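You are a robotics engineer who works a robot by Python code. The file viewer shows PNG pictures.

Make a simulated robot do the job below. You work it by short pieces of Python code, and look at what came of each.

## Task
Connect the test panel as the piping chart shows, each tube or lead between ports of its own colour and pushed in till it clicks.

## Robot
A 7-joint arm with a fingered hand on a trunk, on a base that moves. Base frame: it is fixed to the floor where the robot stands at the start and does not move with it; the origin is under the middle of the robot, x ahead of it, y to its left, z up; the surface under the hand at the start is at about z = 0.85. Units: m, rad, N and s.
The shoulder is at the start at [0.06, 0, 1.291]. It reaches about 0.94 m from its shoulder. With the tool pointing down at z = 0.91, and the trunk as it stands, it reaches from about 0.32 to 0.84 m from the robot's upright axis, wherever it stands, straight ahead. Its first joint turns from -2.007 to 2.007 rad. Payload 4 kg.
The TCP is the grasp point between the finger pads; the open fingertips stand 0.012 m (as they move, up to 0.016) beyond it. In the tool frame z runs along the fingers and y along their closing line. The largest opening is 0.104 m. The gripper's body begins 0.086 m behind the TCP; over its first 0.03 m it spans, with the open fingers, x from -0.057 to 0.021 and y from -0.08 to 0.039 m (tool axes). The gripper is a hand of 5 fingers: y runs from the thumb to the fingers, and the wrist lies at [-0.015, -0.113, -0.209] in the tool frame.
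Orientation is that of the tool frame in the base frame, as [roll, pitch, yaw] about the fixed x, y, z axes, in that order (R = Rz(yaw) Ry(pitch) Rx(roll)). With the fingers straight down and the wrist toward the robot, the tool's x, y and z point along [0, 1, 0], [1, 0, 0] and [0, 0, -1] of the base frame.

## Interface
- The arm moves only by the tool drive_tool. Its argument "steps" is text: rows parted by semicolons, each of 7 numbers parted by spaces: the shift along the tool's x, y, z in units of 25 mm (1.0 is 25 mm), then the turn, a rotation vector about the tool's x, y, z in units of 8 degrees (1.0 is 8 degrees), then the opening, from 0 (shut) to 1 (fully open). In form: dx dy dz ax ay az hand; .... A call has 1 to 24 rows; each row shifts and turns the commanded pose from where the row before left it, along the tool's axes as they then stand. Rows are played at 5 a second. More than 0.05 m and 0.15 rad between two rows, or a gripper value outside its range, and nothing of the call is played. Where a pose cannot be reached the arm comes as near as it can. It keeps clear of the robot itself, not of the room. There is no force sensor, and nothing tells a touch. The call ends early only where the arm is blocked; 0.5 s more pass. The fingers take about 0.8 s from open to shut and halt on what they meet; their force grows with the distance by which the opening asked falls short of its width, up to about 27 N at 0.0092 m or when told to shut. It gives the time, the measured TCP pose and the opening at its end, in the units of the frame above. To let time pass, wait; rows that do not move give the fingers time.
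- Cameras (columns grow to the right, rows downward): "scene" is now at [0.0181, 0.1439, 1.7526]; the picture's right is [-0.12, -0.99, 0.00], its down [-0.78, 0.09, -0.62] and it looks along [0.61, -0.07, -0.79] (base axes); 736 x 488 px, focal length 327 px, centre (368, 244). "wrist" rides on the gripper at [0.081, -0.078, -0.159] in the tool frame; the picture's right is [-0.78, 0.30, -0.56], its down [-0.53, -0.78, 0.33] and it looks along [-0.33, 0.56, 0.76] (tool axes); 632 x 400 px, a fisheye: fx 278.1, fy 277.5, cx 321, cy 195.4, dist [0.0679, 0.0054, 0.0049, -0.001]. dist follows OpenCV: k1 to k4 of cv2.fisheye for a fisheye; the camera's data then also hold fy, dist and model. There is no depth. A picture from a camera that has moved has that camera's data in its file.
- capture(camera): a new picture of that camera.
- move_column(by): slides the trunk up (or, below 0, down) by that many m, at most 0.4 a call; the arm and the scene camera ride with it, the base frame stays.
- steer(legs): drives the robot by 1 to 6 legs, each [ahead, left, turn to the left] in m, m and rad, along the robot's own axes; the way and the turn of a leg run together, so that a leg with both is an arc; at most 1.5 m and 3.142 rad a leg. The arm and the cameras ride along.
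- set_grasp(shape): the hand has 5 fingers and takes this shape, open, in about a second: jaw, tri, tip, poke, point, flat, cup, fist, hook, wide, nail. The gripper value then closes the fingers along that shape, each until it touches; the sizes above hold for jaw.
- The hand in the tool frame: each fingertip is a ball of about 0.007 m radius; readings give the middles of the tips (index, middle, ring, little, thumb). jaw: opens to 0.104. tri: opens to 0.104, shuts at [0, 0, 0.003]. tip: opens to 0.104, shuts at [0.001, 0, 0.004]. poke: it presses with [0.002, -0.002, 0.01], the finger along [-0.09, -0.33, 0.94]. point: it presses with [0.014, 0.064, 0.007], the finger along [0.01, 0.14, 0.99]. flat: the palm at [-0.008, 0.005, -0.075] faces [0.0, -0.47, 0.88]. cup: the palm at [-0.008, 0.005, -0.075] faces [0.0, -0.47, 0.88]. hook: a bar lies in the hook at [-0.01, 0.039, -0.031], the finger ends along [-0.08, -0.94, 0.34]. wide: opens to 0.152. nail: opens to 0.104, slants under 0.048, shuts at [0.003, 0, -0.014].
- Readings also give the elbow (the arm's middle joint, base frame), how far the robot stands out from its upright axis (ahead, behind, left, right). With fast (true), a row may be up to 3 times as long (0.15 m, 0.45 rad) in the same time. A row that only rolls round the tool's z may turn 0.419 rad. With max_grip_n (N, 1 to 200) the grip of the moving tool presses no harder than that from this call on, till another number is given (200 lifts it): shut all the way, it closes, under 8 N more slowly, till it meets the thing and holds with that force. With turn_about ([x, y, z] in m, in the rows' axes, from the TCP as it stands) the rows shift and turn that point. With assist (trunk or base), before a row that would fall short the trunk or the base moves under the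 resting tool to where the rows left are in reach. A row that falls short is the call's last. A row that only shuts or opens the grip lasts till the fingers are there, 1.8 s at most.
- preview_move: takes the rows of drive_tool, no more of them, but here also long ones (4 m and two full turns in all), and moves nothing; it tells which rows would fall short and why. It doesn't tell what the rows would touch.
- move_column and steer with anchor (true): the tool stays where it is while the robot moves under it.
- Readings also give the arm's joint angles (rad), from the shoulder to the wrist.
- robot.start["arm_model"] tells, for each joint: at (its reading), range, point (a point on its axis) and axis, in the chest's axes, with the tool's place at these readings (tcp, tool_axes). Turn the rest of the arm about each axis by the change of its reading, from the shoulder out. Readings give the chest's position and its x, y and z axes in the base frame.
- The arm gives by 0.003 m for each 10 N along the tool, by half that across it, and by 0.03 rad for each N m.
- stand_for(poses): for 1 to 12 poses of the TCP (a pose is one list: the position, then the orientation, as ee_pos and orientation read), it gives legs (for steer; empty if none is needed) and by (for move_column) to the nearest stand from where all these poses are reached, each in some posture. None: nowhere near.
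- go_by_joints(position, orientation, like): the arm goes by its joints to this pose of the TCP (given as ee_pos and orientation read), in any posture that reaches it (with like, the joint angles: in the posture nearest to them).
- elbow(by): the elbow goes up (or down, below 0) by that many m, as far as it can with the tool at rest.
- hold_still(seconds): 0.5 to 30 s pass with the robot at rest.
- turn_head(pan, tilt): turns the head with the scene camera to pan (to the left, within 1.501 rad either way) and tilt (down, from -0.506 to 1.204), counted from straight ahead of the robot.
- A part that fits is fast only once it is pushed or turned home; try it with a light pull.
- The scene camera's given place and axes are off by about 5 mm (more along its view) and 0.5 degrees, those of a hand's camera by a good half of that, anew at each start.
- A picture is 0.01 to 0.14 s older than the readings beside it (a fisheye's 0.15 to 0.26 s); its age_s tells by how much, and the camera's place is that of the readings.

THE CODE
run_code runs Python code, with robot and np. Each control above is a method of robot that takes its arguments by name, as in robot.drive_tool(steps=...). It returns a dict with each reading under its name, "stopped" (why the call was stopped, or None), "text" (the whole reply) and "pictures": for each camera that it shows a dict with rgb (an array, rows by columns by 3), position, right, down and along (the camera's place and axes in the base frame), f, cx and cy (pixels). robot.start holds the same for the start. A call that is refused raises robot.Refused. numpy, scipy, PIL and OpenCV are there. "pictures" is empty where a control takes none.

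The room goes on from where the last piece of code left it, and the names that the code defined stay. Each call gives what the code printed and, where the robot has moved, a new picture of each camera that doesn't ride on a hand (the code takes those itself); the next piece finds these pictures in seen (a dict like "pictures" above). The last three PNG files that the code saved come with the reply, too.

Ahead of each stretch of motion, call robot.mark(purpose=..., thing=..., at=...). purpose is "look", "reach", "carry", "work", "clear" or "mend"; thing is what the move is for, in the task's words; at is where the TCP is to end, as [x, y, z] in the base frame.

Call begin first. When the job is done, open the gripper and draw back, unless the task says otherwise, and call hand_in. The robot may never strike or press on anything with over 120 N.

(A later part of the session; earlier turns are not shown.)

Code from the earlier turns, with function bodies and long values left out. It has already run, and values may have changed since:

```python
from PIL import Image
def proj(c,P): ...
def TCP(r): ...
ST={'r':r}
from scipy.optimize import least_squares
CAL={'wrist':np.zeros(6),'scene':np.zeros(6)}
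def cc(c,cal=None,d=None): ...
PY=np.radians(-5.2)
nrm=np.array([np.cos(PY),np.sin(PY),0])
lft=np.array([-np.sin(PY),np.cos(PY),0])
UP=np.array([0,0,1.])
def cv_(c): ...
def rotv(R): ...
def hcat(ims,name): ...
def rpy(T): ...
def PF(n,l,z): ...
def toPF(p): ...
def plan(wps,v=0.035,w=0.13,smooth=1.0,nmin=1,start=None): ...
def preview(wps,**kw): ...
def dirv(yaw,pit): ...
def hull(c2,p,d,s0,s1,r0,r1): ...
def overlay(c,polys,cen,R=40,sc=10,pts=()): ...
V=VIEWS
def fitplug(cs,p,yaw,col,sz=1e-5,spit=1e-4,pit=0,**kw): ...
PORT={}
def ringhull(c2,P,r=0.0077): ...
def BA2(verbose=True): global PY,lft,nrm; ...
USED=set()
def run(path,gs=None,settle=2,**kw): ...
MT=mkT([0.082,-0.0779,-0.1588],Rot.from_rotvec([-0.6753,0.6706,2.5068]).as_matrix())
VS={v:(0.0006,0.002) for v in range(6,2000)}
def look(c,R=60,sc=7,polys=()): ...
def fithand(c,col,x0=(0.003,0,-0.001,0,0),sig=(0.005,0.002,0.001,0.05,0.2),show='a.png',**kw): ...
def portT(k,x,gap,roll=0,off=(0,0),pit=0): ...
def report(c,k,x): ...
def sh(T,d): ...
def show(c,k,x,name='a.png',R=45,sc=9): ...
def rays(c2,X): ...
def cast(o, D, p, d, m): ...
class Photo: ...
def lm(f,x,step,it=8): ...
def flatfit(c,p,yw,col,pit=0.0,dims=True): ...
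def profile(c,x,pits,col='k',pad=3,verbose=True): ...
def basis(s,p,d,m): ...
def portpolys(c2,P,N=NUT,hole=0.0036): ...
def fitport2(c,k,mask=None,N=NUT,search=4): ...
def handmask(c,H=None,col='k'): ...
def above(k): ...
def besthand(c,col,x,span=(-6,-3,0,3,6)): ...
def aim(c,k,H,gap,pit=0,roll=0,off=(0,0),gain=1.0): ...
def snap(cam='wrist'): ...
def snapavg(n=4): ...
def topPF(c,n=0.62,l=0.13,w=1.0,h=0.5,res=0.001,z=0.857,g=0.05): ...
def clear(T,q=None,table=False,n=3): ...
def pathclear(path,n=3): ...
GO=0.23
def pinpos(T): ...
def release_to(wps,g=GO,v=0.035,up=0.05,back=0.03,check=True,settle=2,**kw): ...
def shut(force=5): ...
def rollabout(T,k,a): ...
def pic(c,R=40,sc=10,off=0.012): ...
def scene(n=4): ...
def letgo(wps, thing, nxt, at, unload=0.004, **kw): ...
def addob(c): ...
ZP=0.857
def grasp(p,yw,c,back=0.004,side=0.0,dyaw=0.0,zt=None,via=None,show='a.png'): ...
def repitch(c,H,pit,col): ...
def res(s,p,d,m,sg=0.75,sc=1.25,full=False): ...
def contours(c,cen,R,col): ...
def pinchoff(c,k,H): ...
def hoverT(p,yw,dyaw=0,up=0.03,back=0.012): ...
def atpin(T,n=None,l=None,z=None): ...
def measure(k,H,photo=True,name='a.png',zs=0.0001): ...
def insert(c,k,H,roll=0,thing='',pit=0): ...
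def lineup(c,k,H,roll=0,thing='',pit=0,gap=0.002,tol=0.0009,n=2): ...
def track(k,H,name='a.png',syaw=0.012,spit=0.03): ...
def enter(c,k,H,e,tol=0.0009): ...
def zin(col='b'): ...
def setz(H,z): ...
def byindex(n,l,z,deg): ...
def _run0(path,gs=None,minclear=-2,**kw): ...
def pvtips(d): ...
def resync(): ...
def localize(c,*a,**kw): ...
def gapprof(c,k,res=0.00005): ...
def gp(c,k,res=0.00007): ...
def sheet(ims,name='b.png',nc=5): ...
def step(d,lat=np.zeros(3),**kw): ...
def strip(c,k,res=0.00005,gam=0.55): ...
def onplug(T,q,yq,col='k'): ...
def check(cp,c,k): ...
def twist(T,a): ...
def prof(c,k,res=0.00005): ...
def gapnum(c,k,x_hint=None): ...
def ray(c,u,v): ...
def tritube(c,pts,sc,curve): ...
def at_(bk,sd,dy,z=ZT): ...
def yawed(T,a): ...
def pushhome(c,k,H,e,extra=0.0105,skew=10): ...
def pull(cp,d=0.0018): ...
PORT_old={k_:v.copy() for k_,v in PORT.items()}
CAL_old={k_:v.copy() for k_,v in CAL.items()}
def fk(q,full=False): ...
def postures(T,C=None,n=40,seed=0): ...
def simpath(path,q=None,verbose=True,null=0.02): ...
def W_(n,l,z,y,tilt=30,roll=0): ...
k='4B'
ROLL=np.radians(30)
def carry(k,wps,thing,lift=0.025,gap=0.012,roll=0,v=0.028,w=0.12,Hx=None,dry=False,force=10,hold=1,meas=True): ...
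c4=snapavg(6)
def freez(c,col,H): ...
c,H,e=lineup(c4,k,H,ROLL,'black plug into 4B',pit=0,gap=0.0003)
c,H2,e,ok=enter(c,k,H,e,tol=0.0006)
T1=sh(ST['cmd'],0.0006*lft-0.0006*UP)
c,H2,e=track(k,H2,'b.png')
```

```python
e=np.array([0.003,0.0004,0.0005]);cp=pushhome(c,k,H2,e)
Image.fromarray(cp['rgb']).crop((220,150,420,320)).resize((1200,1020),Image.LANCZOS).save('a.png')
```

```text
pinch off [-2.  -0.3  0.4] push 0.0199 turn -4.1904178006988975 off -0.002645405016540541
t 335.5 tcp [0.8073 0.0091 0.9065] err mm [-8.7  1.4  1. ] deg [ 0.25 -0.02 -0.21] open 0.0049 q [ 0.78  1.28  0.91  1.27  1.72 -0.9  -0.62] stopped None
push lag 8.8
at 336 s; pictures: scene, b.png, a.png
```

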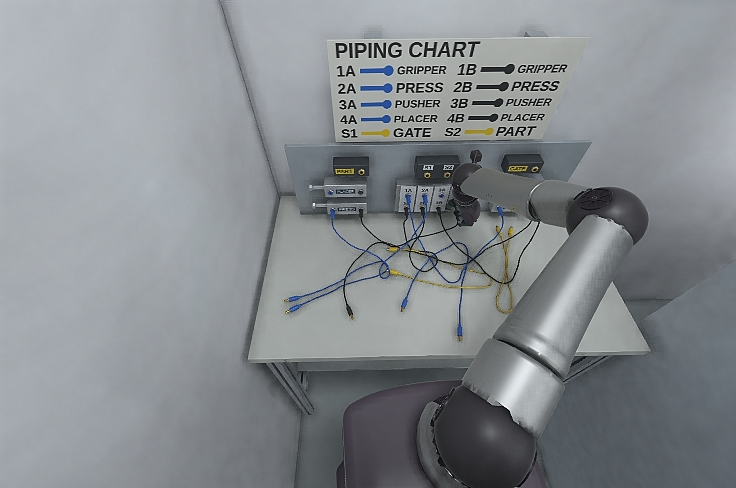

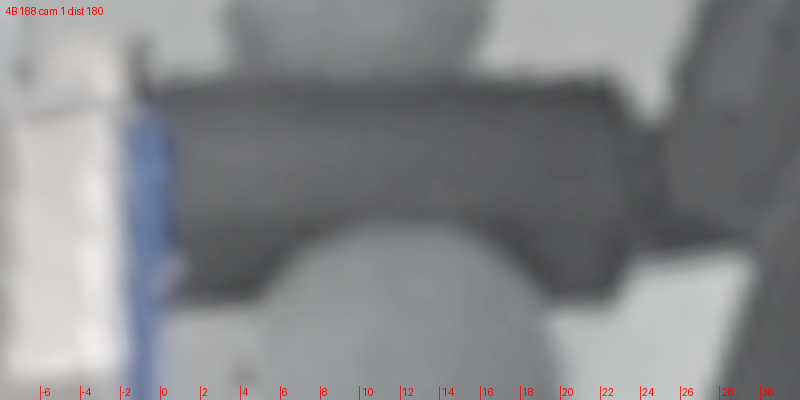

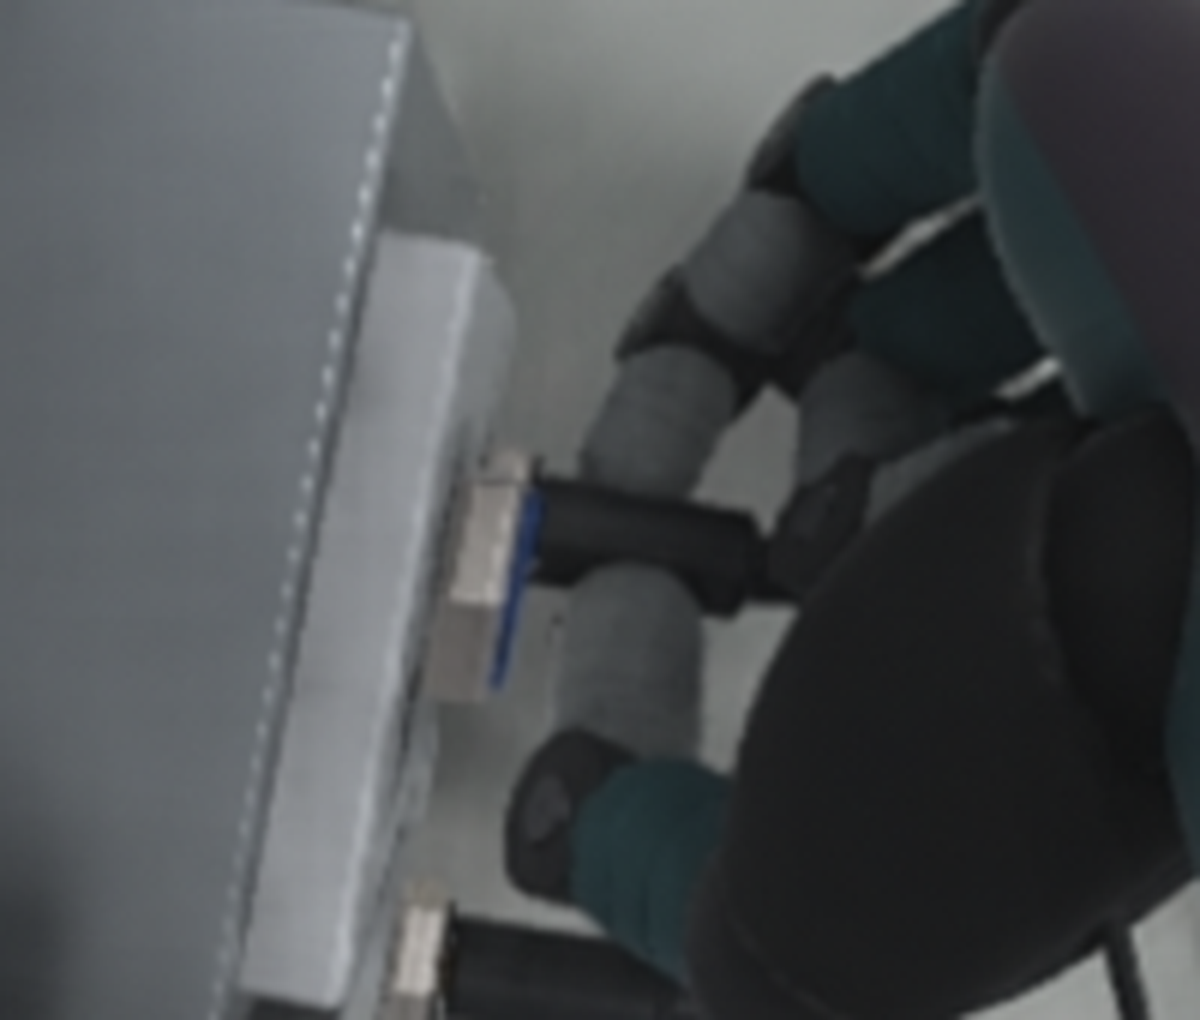

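```python
c=pull(cp)
def scene6(n=5):
    ims=[scene() for _ in range(n)];s=dict(ims[0]);s['rgb']=np.mean([i['rgb'] for i in ims],0).astype(np.uint8);return s
sc_=scene6();topPF(sc_,n=0.63,l=0.19,w=0.9,h=0.54,res=0.00056).save('a.png')
```

```text
t 336.8 tcp [0.8057 0.0091 0.906 ] err mm [-1.1  1.1  0.5] deg [ 0.27 -0.09  0.04] open 0.0046 q [ 0.79  1.28  0.91  1.29  1.71 -0.89 -0.61] stopped None
pull lag 1.4
at 337 s; pictures: scene, b.png, a.png
```

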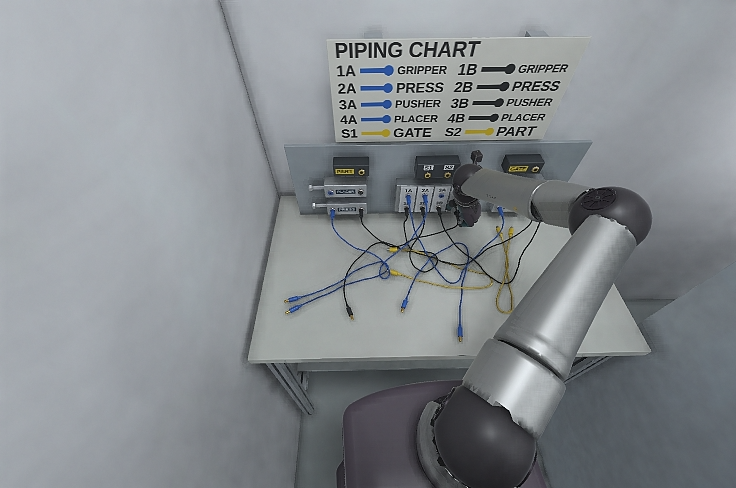

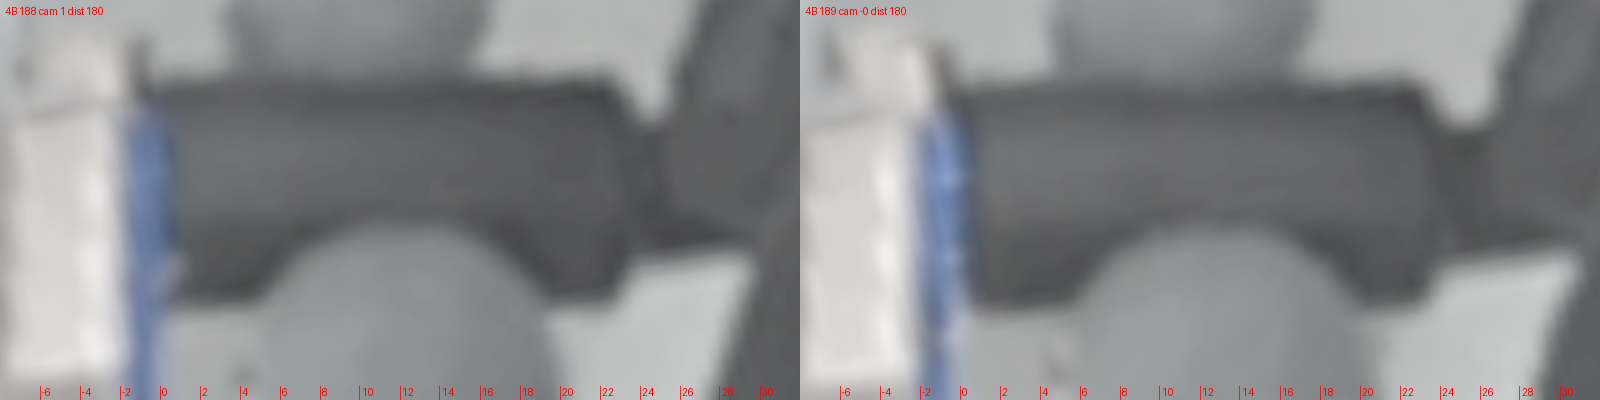

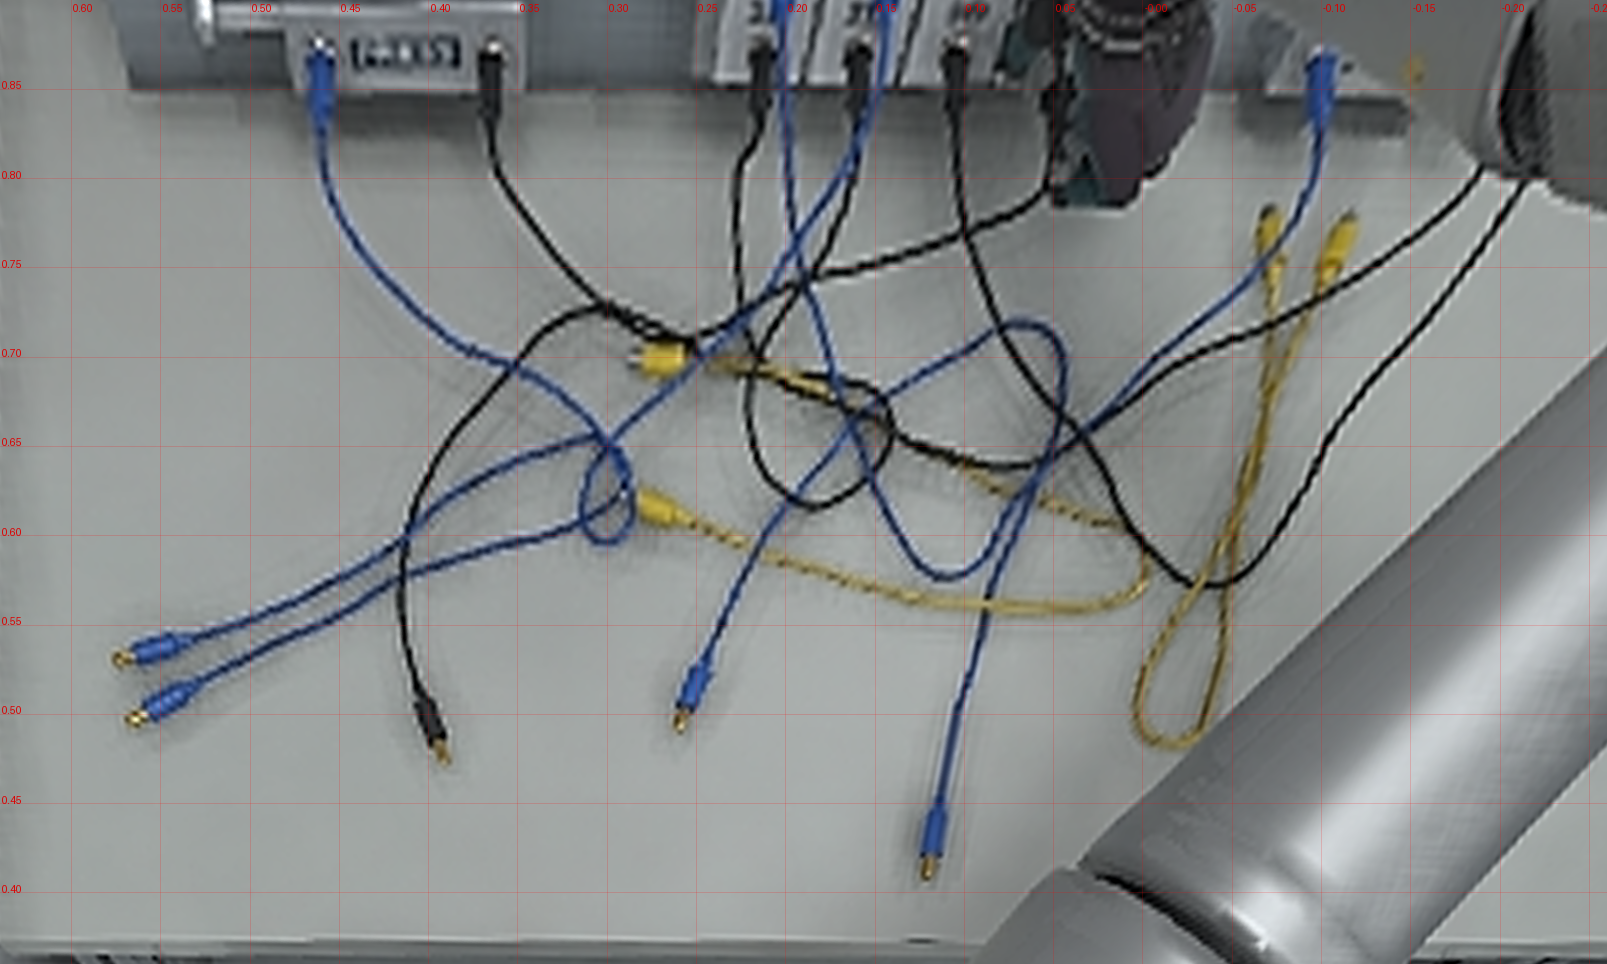

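```python
USED.add('4B')
p=PF(0.5138,0.2505,ZP);yw=PY+np.radians(157.7)
Th=hoverT(p,yw,np.radians(-3),0.03,0.016)
W=[W_(0.68,0.10,0.985,20,roll=12),W_(0.60,0.17,0.975,80),W_(0.55,0.225,0.93,135),Th]
print(preview([sh(ST['cmd'],-0.04*nrm+0.04*UP)]+W).split('fingertips')[0])
r=letgo(W,'black plug in 4B','blue plug for the PUSHER tube',hoverT(p,yw,0,0,0)[:3,3],up=0.04,back=0.04,unload=0.002,w=0.14)
c=snapavg(3);p,yw,_=fitplug([c],p,yw,'b',gates=(8,6,3,2,1.2));print(toPF(p),np.degrees(yw-PY))
Image.fromarray(c['rgb']).resize((1580,1000),Image.LANCZOS).save('b.png')
```

```text
every row is in reach

clear [(14, 'valve', 'tIP', 0), (17, 'plug4B', 'iDIP', 0), (23, 'vbase', 'tIP', 0)] 24
t 338.2 tcp [0.8085 0.0072 0.9072] err mm [-0.3 -0.6  1.7] deg [ 0.07 -0.12  0.04] open 0.0221 q [ 0.79  1.28  0.91  1.28  1.71 -0.89 -0.62] stopped None
t 344.0 tcp [0.5454 0.1989 0.8736] err mm [-1.5 -0.5  0.2] deg [-0.29  0.06 -0.13] open 0.0235 q [ 0.97  1.28  0.8   1.7  -0.13  0.79 -1.22] stopped None
plug [0.5343 0.2083 0.857 ] yaw 152.8 pitch 0.0 sd mm [0.11 0.08 0.01] deg [0.3 0. ] [(81, 163)]
[0.5144 0.2534 0.857 ] 157.76067903903058
at 344 s; pictures: scene, a.png, b.png
```

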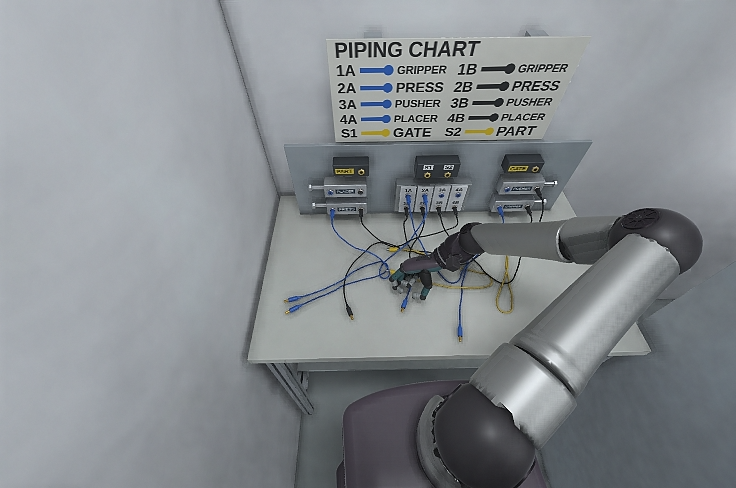

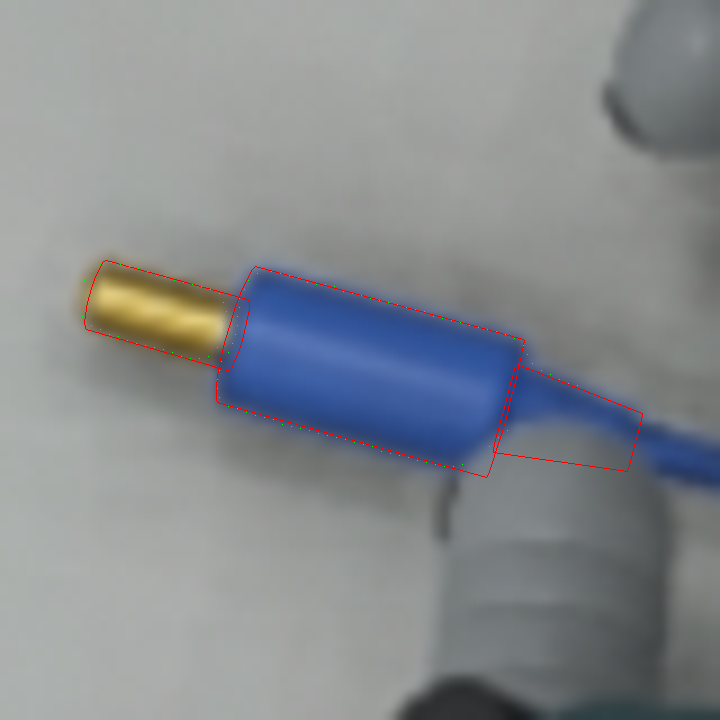

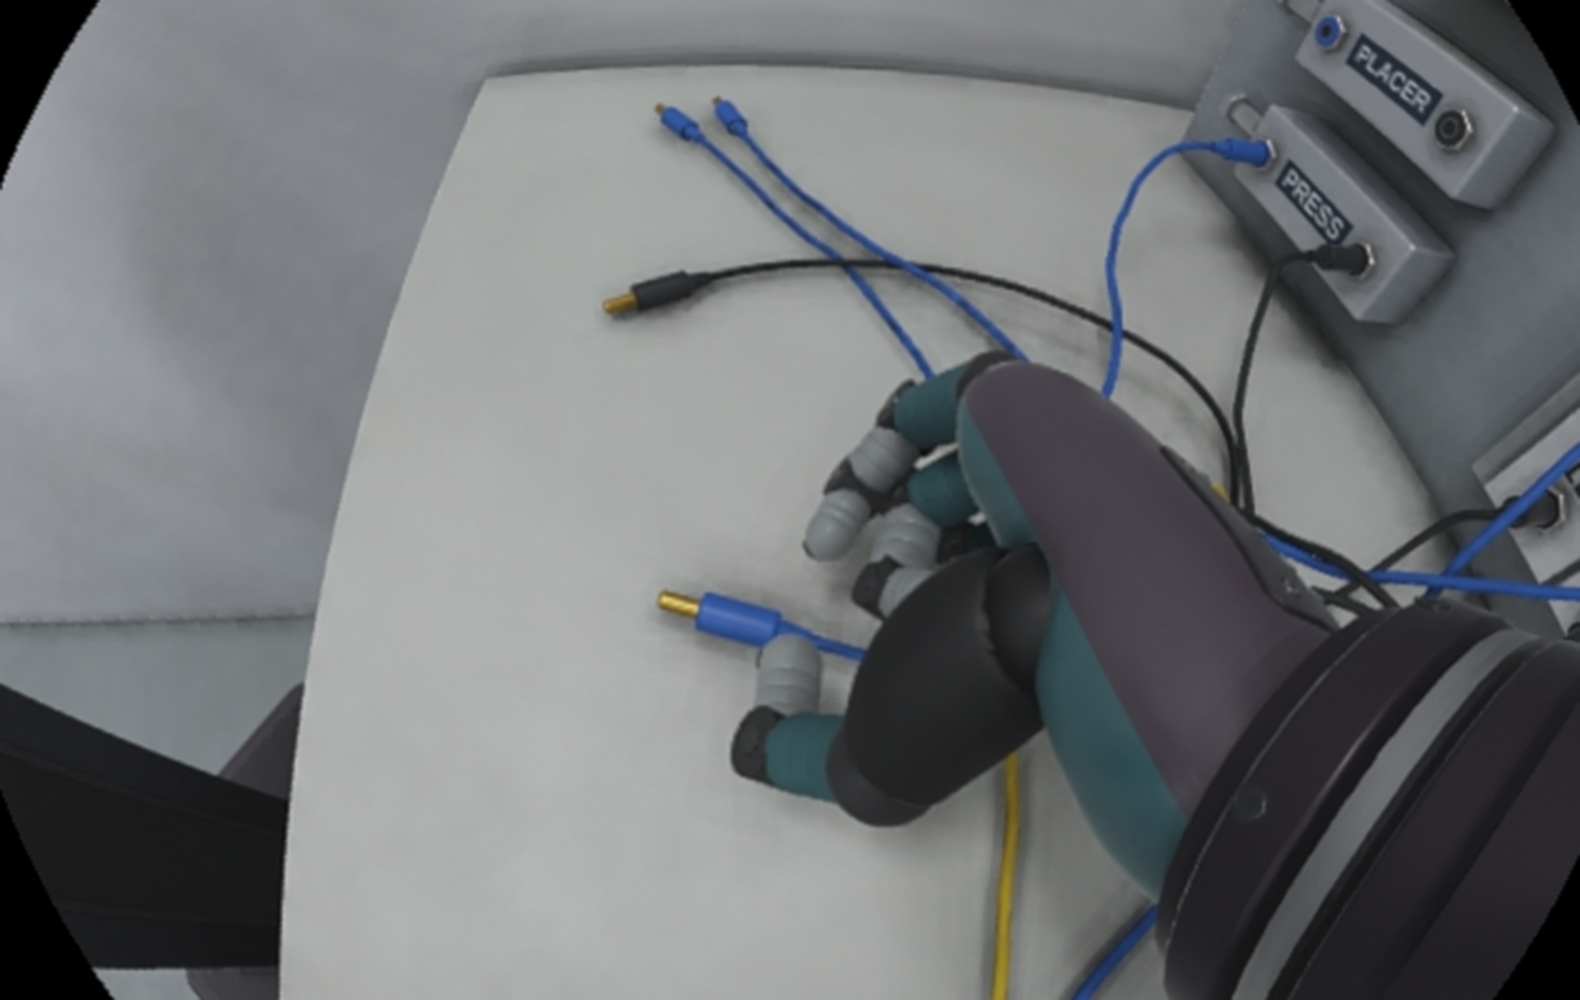

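```python
Tg,c1=grasp(p,yw,c,dyaw=np.radians(-3),side=0.001,show='b.png')
c1=snapavg(3);x=fithand(c1,'b',x0=(0.004,0.001,-0.001,0.05,0),sig=(0.005,0.003,0.0002,0.2,0.01),gates=(6,3,2,1.2),show=None)
```

```text
clear [(157, 'plug1B', 'p2', 0), (161, 'plug2A', 'p4', 0), (162, 'plug1A', 'p2', 0)]
t 345.4 tcp [0.5322 0.2096 0.8454] err mm [-0.9  1.2  2. ] deg [-0.29  0.06 -0.19] open 0.0236 q [ 0.96  1.34  0.77  1.72 -0.16  0.72 -1.25] stopped None
pinch z 0.8585 [0.0033, 0.0185, -0.0141] [0.0016, -0.0199, -0.0143]
in hand mm [ 2.6  1.3 -0.9] yaw,pitch [1.5 0.1] sd [0.1 0.1 0.2] [0.3 0.6] tip [26.5  1.9 -0.9] [(96, 206)] tips [[1.1, -19.0, 0.7], [-0.5, 19.4, 0.1]]
at 346 s; pictures: scene, b.png
```

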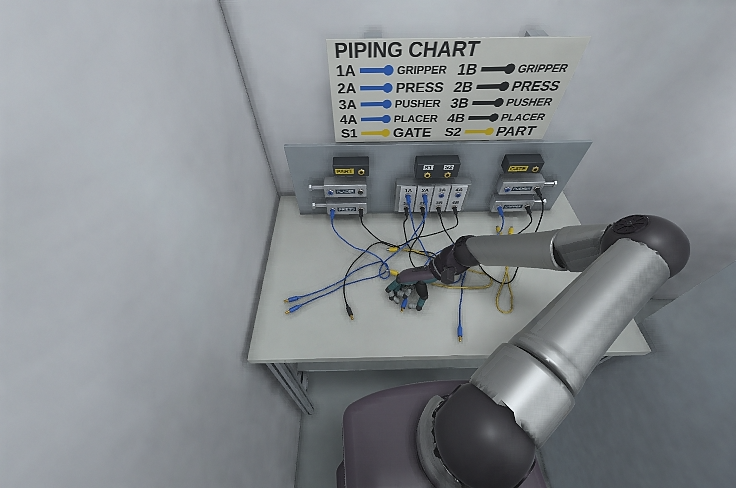

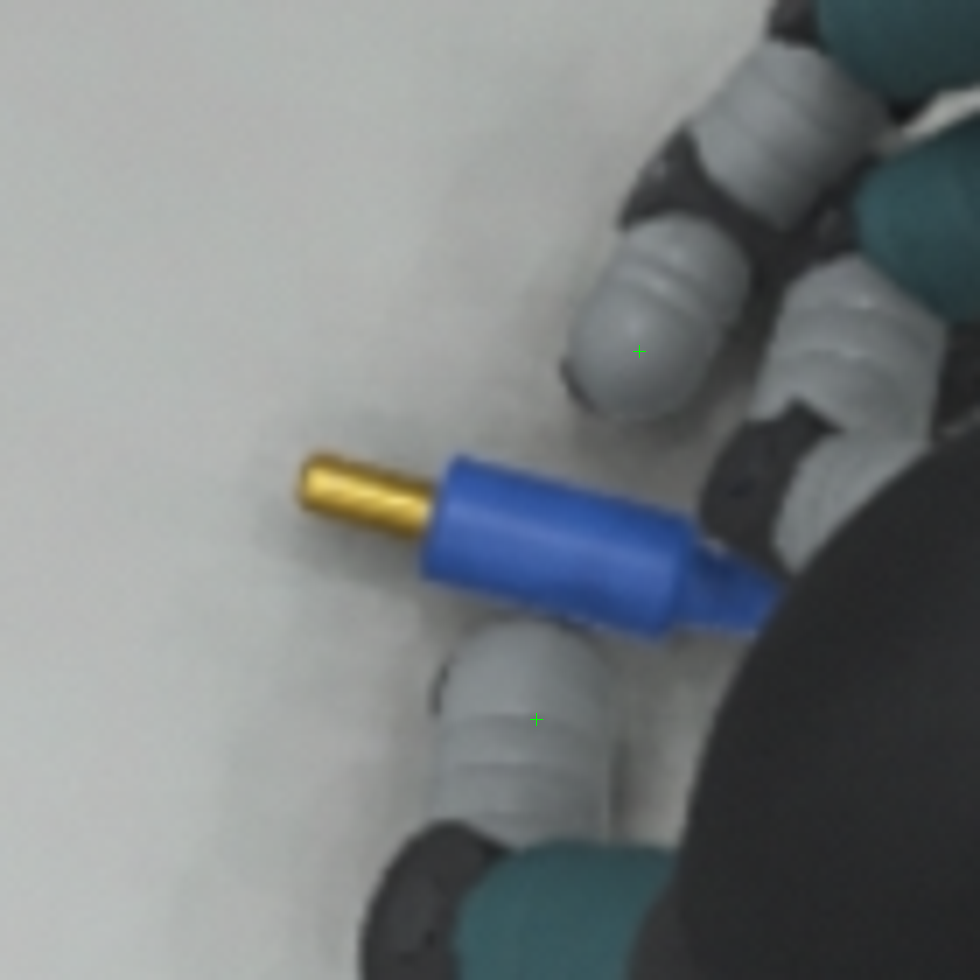

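```python
T1=sh(ST['cmd'],-0.0013*UP);run([T1,T1],[GO,0.0],settle=0,max_grip_n=5);print(ST['r']['fingertips'][0],ST['r']['fingertips'][4],pinpos(TCP(ST['r']))[2])
k='3A';ROLL=np.radians(8);H=np.array([0.003,0.0017,-0.0009,np.radians(3),np.radians(6)])
wps=[(W_(0,0,0,135),0.53,0.235,0.92),(W_(0,0,0,80),0.575,0.19,0.975),(W_(0,0,0,20,roll=3),0.65,0.135,1.005),(W_(0,0,0,0,roll=8),0.715,0.122,0.995)]
path=carry(k,wps,'blue plug to 3A',lift=0.025,Hx=H,roll=ROLL,dry=True,w=0.13)
c=snapavg(3);look(c,70,7).save('b.png')
```

```text
t 346.5 tcp [0.5319 0.2095 0.8436] err mm [-1.2  1.1  1.5] deg [-0.27 -0.01 -0.33] open 0.0131 q [ 0.96  1.34  0.77  1.72 -0.16  0.72 -1.25] stopped None
[0.0026, 0.0118, -0.0138] [0.0028, -0.0136, -0.0157] 0.8567398651268192
end clear [(6, 'plug2A', 'tIP'), (9, 'valve', 'tIP'), (17, 'vbase', 'tIP')]
[(8, 'plug2A', 'tIP', 27), (37, 'valve', 'tIP', 27), (44, 'plug4B', 'iDIP', 27)] 28
every row is in reach
at 346 s; pictures: scene, b.png
```

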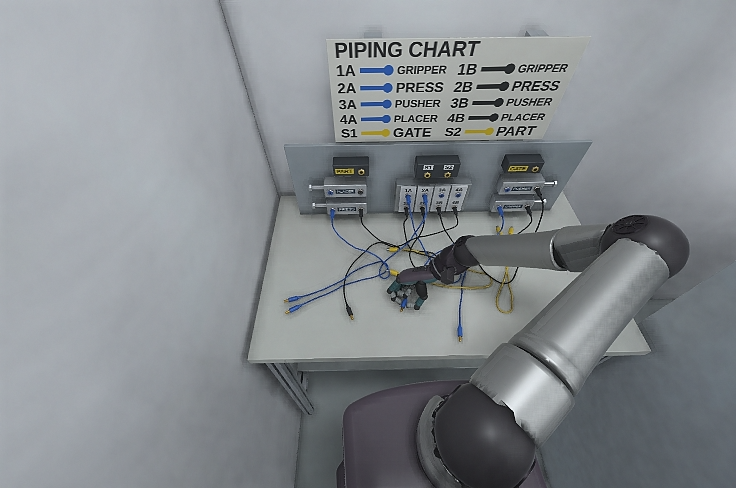

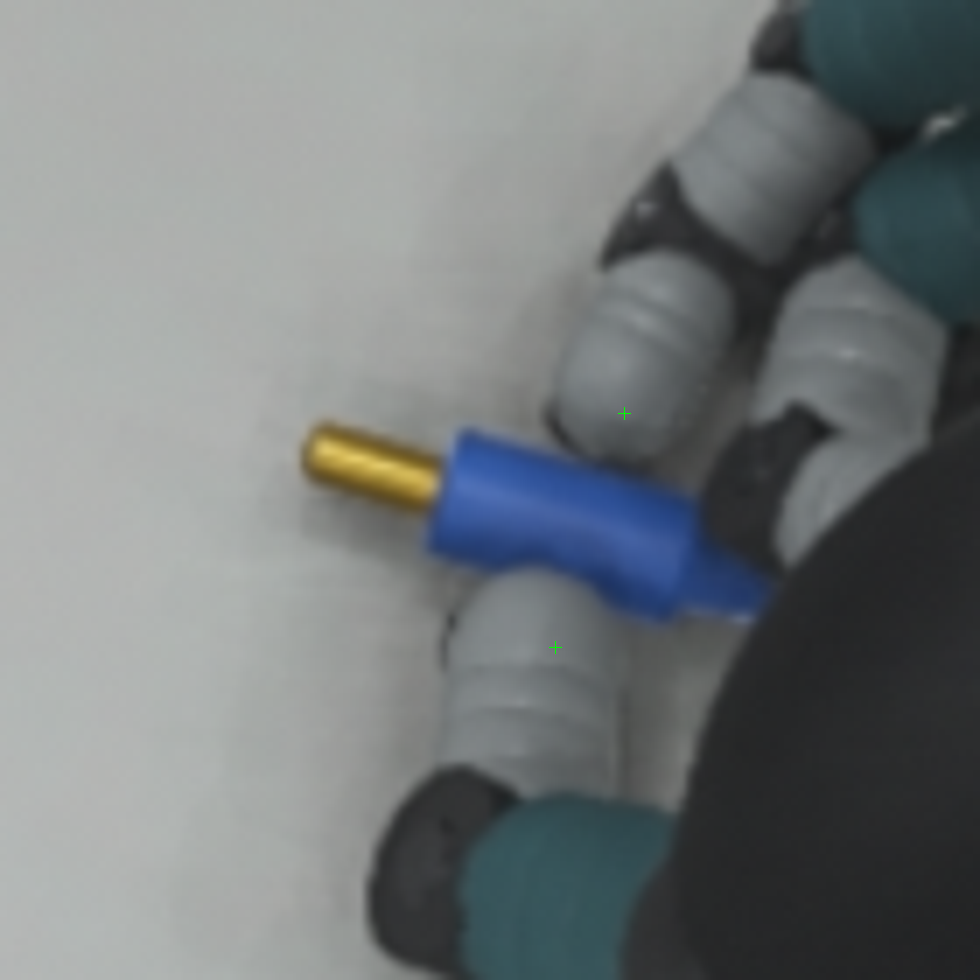

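```python
ROLL=np.radians(10)
wps=[(W_(0,0,0,140),0.475,0.255,0.915),(W_(0,0,0,80),0.54,0.20,0.985),(W_(0,0,0,20,roll=4),0.64,0.135,1.01),(W_(0,0,0,0,roll=10),0.715,0.122,0.995)]
c,H,e=carry(k,wps,'blue plug to 3A',lift=0.022*UP+0.012*dirv(yw,0),Hx=H,roll=ROLL,w=0.13,force=13,hold=2)
Image.fromarray(c['rgb']).resize((1264,800),Image.LANCZOS).save('b.png')
```

```text
end clear [(7, 'plug2A', 'tIP'), (9, 'valve', 'tIP'), (17, 'vbase', 'tIP')]
[(9, 'plug2A', 'tIP', 27), (37, 'valve', 'tIP', 27), (43, 'plug4B', 'iDIP', 27)] 28
every row is in reach

t 353.8 tcp [0.7792 0.0594 0.9596] err mm [-2.2  2.4  1.3] deg [-0.44  0.02  0.03] open 0.0068 q [ 0.71  1.2   1.03  1.48  1.4  -1.25 -0.45] stopped None
in hand mm [ 3.5  1.3 -0.9] yaw,pitch [-5.4  9. ] sd [0.2 0.1 0.1] [1.4 2.9] tip [27.  -0.9  2.8] [(95, 121)] tips [[0.8, -10.1, 1.4], [0.5, 12.1, 2.0]]
photo {9: 29.0, 12: 10.0, 15: 0.0, 18: 13.0, 21: 46.0} -> mm [ 3.5  1.1 -0.9] yaw,pitch [-1.  14.6]
loc [ 0.2 -0.7  0.9  3.3 -0.5  0.3] {'3A': [-1.7, -0.3], 'S1': [1.0, 1.0], 'S2': [0.2, 4.6]}
tip rel. port (n,l,z) mm [-14.3  -1.2   4.9] dir yaw,pitch [-5.2  8.1] seen-cmd [-2.4  1.4  1.7] [-0.62 -0.11  0.09]
at 354 s; pictures: scene, a.png, b.png
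```

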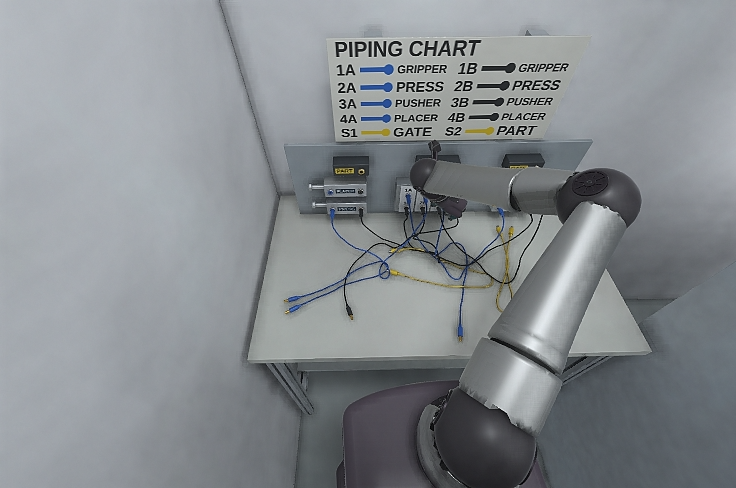

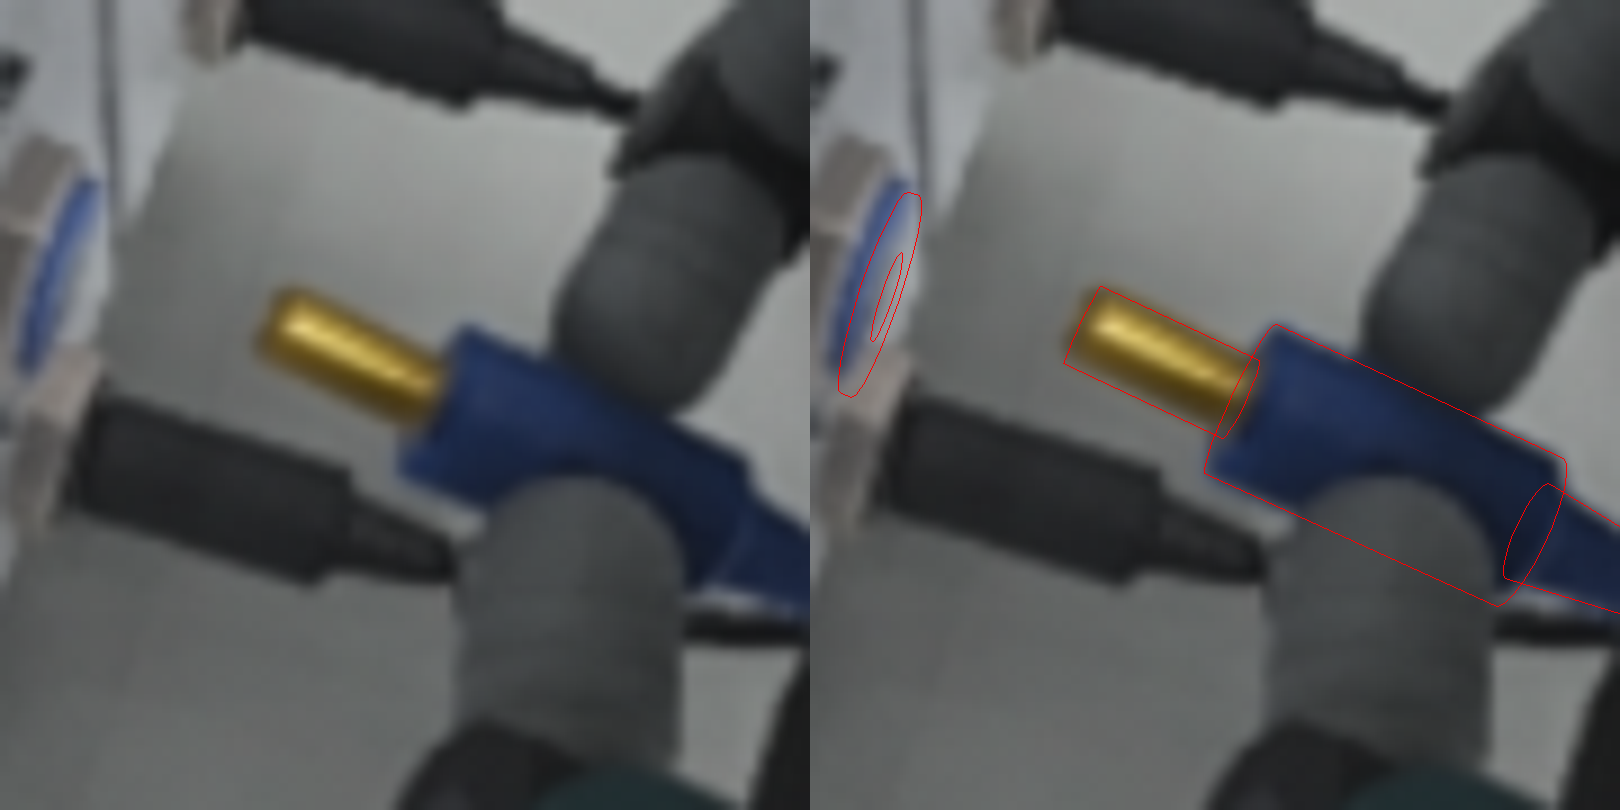

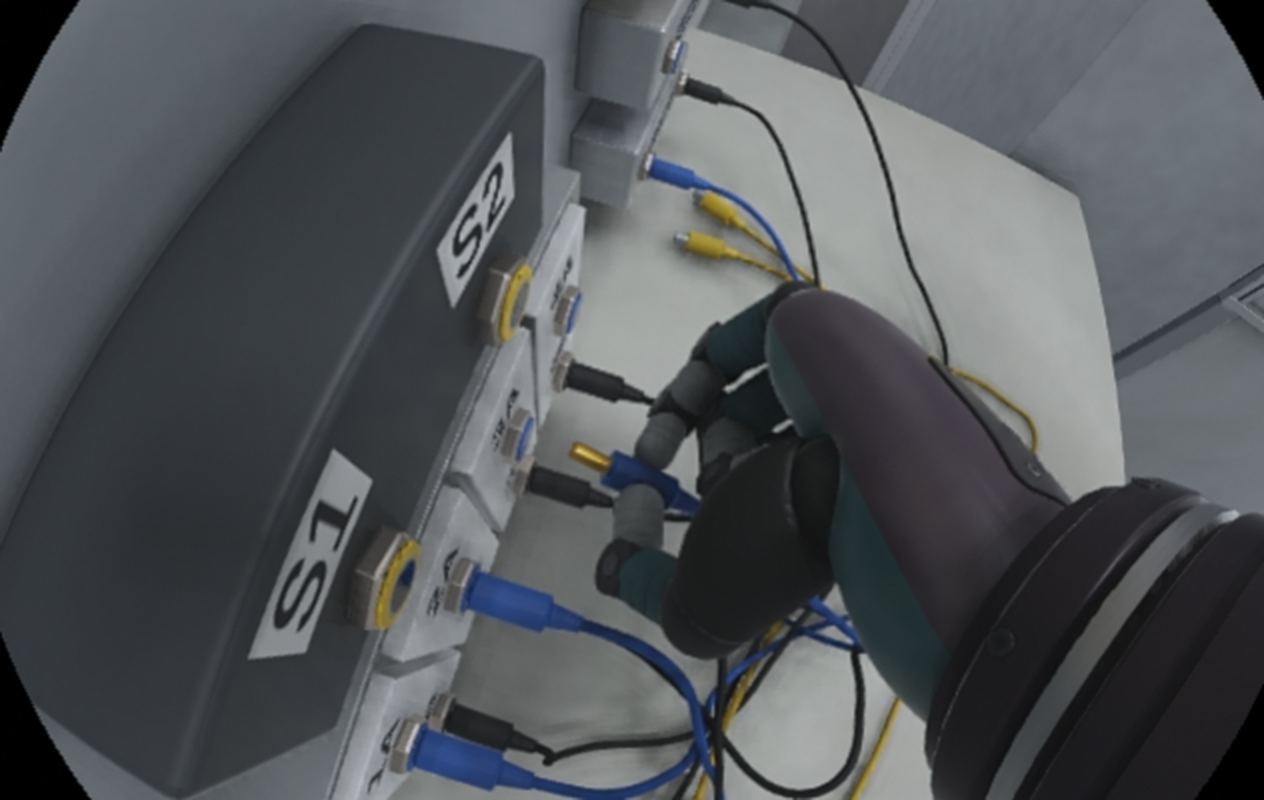

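```python
print([(o[0],np.round(o[1],1),round(o[3],2)) for o in c['ob']])
def rings(c,ks,name='a.png',R=22,sc=12):
    c2=cv_(c);hcat([overlay(c,[ringhull(c2,PORT[j]),hull(c2,PORT[j],nrm,-0.0005,-0.0005,0.0034,0.0034)],proj(c2,PORT[j]),R if j[0] not in 'SG' and j!='PART' else R+8,sc if j[0] not in 'SG' and j!='PART' else 9) for j in ks],name)
rings(c,['3A','4A','S1','S2'],R=16,sc=10)
```

```text
[('3A', array([265.1, 221.6]), np.float64(0.71)), ('S1', array([198.1, 291.2]), np.float64(0.7)), ('S2', array([256.5, 150. ]), np.float64(0.68))]
at 354 s; pictures: a.png
```

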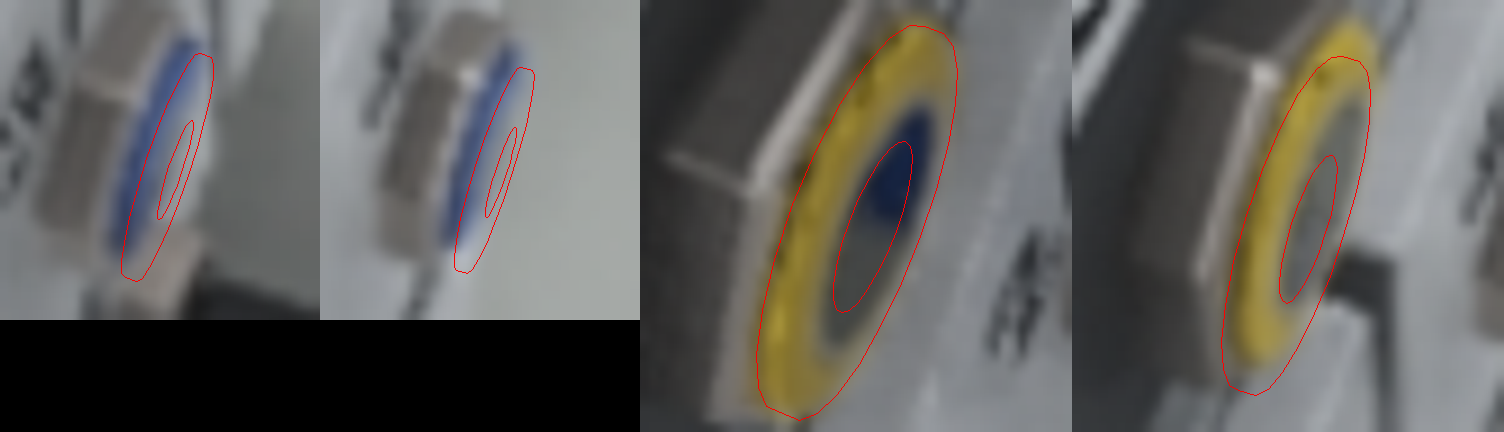

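```python
def relocalize(c,H,col,ks,shift=(0,0,0),sp=1.5,sr=2.5,search=2,S0=0.3,verbose=True):
    cv_(c);mk=handmask(c,H,col);Tr=TCP(c['r'])@MT;d0=np.r_[c['R0'].T@(Tr[:3,3]-c['position']),rotv(c['R0'].T@Tr[:3,:3])]/2
    if shift is not None:c['d']=d0+np.r_[c['R0'].T@np.array(shift,float),0,0,0]
    for it in range(2):
        ob=[]
        for j in ks:
            r=fitport2(c,j,mk,search=search)
            if r and r[2][0]<0.8:ob.append((j,r[0],r[3],r[2][0]))
        P=np.array([PORT[o[0]] for o in ob]);U=np.array([o[1] for o in ob]);S=np.array([S0 if o[0]==ks[0] else 0.5 for o in ob])[:,None]
        def f(d):
            r=((proj(cc(c,d=d*1e-3),P).reshape(-1,2)-U)/S).ravel();return np.r_[np.sign(r)*np.sqrt(4*np.log1p(r**2/4)),(d[:3]-d0[:3]*1e3)/sp,(d[3:]-d0[3:]*1e3)/sr]
        c['d']=least_squares(f,c['d']*1e3).x*1e-3
    c['ob']=ob
    if verbose:print('loc',np.round(c['d']*1000,1),{o[0]:(np.round(proj(cv_(c),PORT[o[0]])-o[1],1).tolist(),round(o[3],2)) for o in ob})
relocalize(c,H,'b',['3A','4A','S1','S2'],shift=(0,0,-0.003));e=report(c,k,H);rings(c,['3A','4A','S1','S2'],R=16,sc=10)
print(c['age_s'] if 'age_s' in c else c.keys(),np.round((c['position']-(TCP(c['r'])@MT)[:3,3])*1e3,1))
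```

```text
loc [-0.6  0.   2.6 -0.6  4.6  1. ] {'3A': ([1.1, 0.0], np.float64(0.47)), '4A': ([1.3, -0.1], np.float64(0.59)), 'S1': ([-0.4, -0.4], np.float64(0.68)), 'S2': ([-0.3, 1.0], np.float64(0.7))}
tip rel. port (n,l,z) mm [-14.9  -0.7   2.7] dir yaw,pitch [-5.4  7.8] seen-cmd [-3.   2.  -0.3] [-0.47  0.18 -0.09]
0.24 [-0.5  0.8  0.8]
at 354 s; pictures: a.png
```

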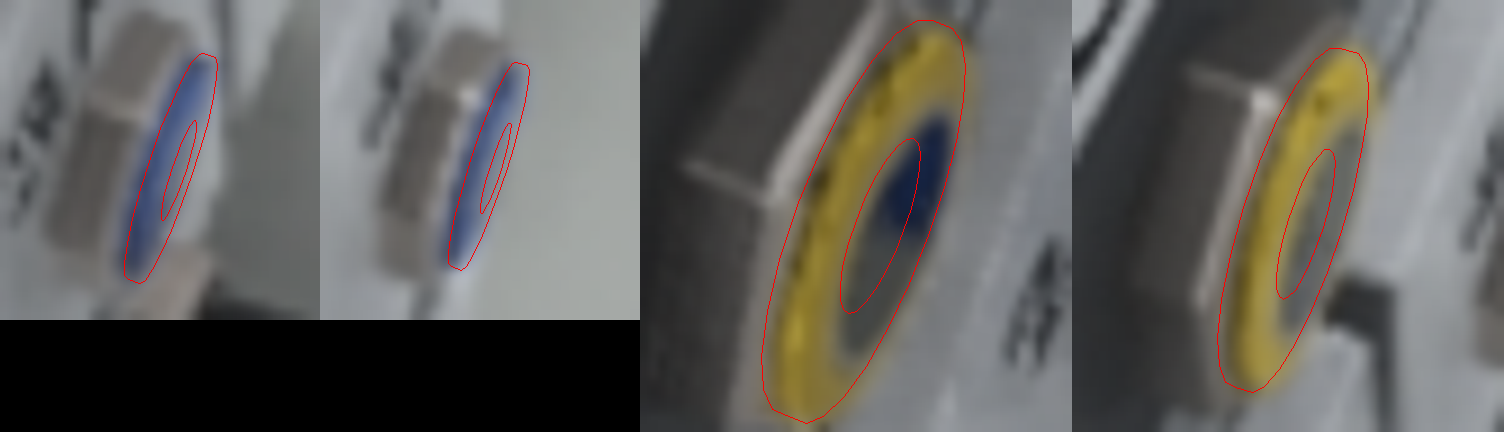

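```python
byid={v['id']:v for v in V}
Hd=np.array([0.005,0.0015,-0.001,0,0.1])
for i,ks in ((151,['1A','2A','S1','S2']),(161,['2A','3A','4A','S1','S2']),(162,['2A','3A','S1','S2'])):
    relocalize(byid[i],Hd,'b',ks,shift=None);addob(byid[i])
addob(c)
relocalize(c4,Hd,'k',['4B','4A','3A'],shift=None);addob(c4)
print(VS if len(VS)<30 else len(VS))
for v in (byid[151],byid[161],byid[162],c,c4):VS[v['id']]=(0.001,0.0025)
BA2()
print({j:np.round((PORT[j]-PORT_old[j])*1e3,1).tolist() for j in ('2A','3A','4A','S1','S2','GATE','PART','PUSHa','PLACa','PLACb')})
print({o[0]:np.round(proj(cv_(c),PORT[o[0]])-o[1],1).tolist() for o in c['ob']});e=report(c,k,H)
```

```text
loc [ 0.9  0.3  1.5 -1.6  2.5 -2.3] {'1A': ([0.3, -0.0], np.float64(0.54)), '2A': ([0.4, 0.2], np.float64(0.54)), 'S1': ([-0.7, -0.1], np.float64(0.57)), 'S2': ([-0.4, 0.1], np.float64(0.63))}
loc [-0.9  0.1  1.3 -0.1  3.8 -0.4] {'2A': ([0.3, 0.0], np.float64(0.4)), '3A': ([0.5, -0.2], np.float64(0.57)), '4A': ([0.5, 0.1], np.float64(0.62)), 'S1': ([-1.8, -0.2], np.float64(0.59)), 'S2': ([-1.0, 0.5], np.float64(0.59))}
loc [-0.2 -0.6  0.3  1.8  3.4 -3. ] {'2A': ([0.4, -0.2], np.float64(0.42)), '3A': ([0.6, 0.2], np.float64(0.54)), 'S1': ([-0.9, 0.5], np.float64(0.73)), 'S2': ([-0.3, -0.3], np.float64(0.56))}
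loc [ 1.1  1.6  0.  -0.8  1.5 -0.6] {'4B': ([-0.0, -0.1], np.float64(0.42)), '4A': ([0.1, 0.1], np.float64(0.46)), '3A': ([0.0, 0.1], np.float64(0.62))}
1996
wrist [ 0.0005  0.0015  0.0038 -0.0045  0.0057  0.0038] [0.0004 0.0006 0.0009 0.001  0.0009 0.001 ] yaw -4.905352812382424
 view 89 4 rms 0.15 [ 0.  -0.1  0.  -0.8  0.8  0.3]
 view 151 4 rms 0.17 [ 1.6  0.4  0.2 -1.6  0.8  0.2]
 view 161 5 rms 0.15 [-0.5 -0.1  0.4 -0.9  1.7  0.8]
 view 162 4 rms 0.28 [ 0.7 -0.4 -0.9  2.8 -0.4 -0.1]
 view 183 3 rms 0.03 [ 1.   1.1 -0.1 -0.8  0.8 -0.6]
 view 199 4 rms 0.13 [ 0.2 -0.1  2.1  0.1  2.5  1.2]
{'1A': [0.8095, 0.2236, 0.9701], '1B': [0.8096, 0.2236, 0.9173], '4B': [0.8094, 0.0735, 0.9172], 'S1': [0.8092, 0.1765, 1.0497], 'GRIPa': [0.8096, -0.0676, 0.9142], 'GRIPb': [0.8095, -0.1554, 0.9142], 'PUSHb': [0.8095, -0.1555, 0.9891], 'PRESa': [0.8096, 0.4527, 0.9142], 'GATE': [0.8092, -0.1194, 1.0642], 'PART': [0.8094, 0.3592, 1.0643]}
{'2A': [0.2, -0.0, -0.7], '3A': [0.3, -0.2, -0.8], '4A': [0.4, -0.2, -0.8], 'S1': [-0.8, -0.0, 0.0], 'S2': [-0.7, -0.3, 0.1], 'GATE': [-0.6, 0.8, -0.3], 'PART': [-0.8, -0.5, -0.2], 'PUSHa': [0.3, -0.3, -0.7], 'PLACa': [0.1, -0.0, -0.8], 'PLACb': [0.1, -0.0, -0.8]}
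{'3A': [0.0, -0.0], '4A': [0.2, -0.0], 'S1': [-0.1, -0.2], 'S2': [-0.0, 0.3]}
tip rel. port (n,l,z) mm [-15.6  -0.7   4.1] dir yaw,pitch [-5.3  7.9] seen-cmd [-3.4  1.9  0.2] [-0.48  0.06 -0.05]
at 354 s; pictures: none, as the robot has not moved
```

```python
print(np.round((CAL['wrist']-CAL_old['wrist'])*1e3,1))
c=snapavg(6);H[2]=-0.0005
x=fithand(c,'b',x0=H,sig=(0.005,0.003,0.0001,0.2,0.003),show=None,gates=(6,3,2,1.2));x[2]=-0.0005;H=besthand(c,'b',x,span=(-4,-2,0,2,4))
relocalize(c,H,'b',['3A','4A','S1','S2'],shift=(0,0,-0.002));e=report(c,k,H);show(c,k,H)
for rr in (0,5,10,15):
    for pit in (0,4):print(rr,pit,clear(portT(k,H,-0.016,roll=np.radians(rr),pit=np.radians(pit))),clear(yawed(portT(k,H,-0.016,roll=np.radians(rr),pit=np.radians(pit)),np.radians(-8)),n=2))
```

```text
[-0.1  0.3  0.7  0.3  0.2 -0.2]
in hand mm [ 3.8  1.6 -0.5] yaw,pitch [-2.7 14.6] sd [0.1 0.1 0.1] [0.3 0.2] tip [26.9  0.5  5.5] [(95, 108)] tips [[0.8, -10.1, 1.4], [0.5, 12.1, 2.0]]
photo {11: 15.0, 13: 3.0, 15: 0.0, 17: 8.0, 19: 22.0} -> mm [ 3.4  1.6 -0.5] yaw,pitch [-1.3 14.6]
loc [ 0.3 -0.1  2.1 -0.1  2.1  0.7] {'3A': ([0.0, -0.0], np.float64(0.49)), '4A': ([0.3, -0.1], np.float64(0.55)), 'S1': ([-0.1, -0.2], np.float64(0.7)), 'S2': ([-0.0, 0.3], np.float64(0.74))}
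tip rel. port (n,l,z) mm [-15.6  -0.4   4.6] dir yaw,pitch [-5.6  7.8] seen-cmd [-3.4  1.9  0.2] [-0.46  0.05 -0.02]
0 0 [(1, 'chart', 'cam'), (4, 'plug2A', 'tIP'), (9, 'valve', 'iDIP')] [(-11, 'chart', 'cam'), (4, 'plug2A', 'tIP')]
0 4 [(3, 'plug2A', 'tIP'), (9, 'valve', 'iDIP'), (13, 'chart', 'cam')] [(1, 'chart', 'cam'), (3, 'plug2A', 'tIP')]
5 0 [(1, 'chart', 'cam'), (6, 'plug2A', 'tIP'), (9, 'valve', 'iDIP')] [(-9, 'chart', 'cam'), (5, 'valve', 'tIP')]
5 4 [(5, 'plug2A', 'tIP'), (9, 'valve', 'iDIP'), (13, 'chart', 'cam')] [(4, 'chart', 'cam'), (5, 'plug2A', 'tIP')]
10 0 [(1, 'chart', 'cam'), (8, 'plug2A', 'tIP'), (9, 'valve', 'iDIP')] [(-6, 'chart', 'cam'), (5, 'valve', 'tIP')]
10 4 [(7, 'plug2A', 'tIP'), (9, 'valve', 'iDIP'), (14, 'chart', 'cam')] [(6, 'chart', 'cam'), (6, 'valve', 'tIP')]
15 0 [(1, 'chart', 'cam'), (9, 'valve', 'iDIP'), (11, 'plug2A', 'tIP')] [(-4, 'chart', 'cam'), (5, 'valve', 'tIP')]
15 4 [(9, 'valve', 'iDIP'), (10, 'plug2A', 'tIP'), (14, 'chart', 'cam')] [(7, 'valve', 'tIP'), (9, 'chart', 'cam')]
at 354 s; pictures: a.png
```

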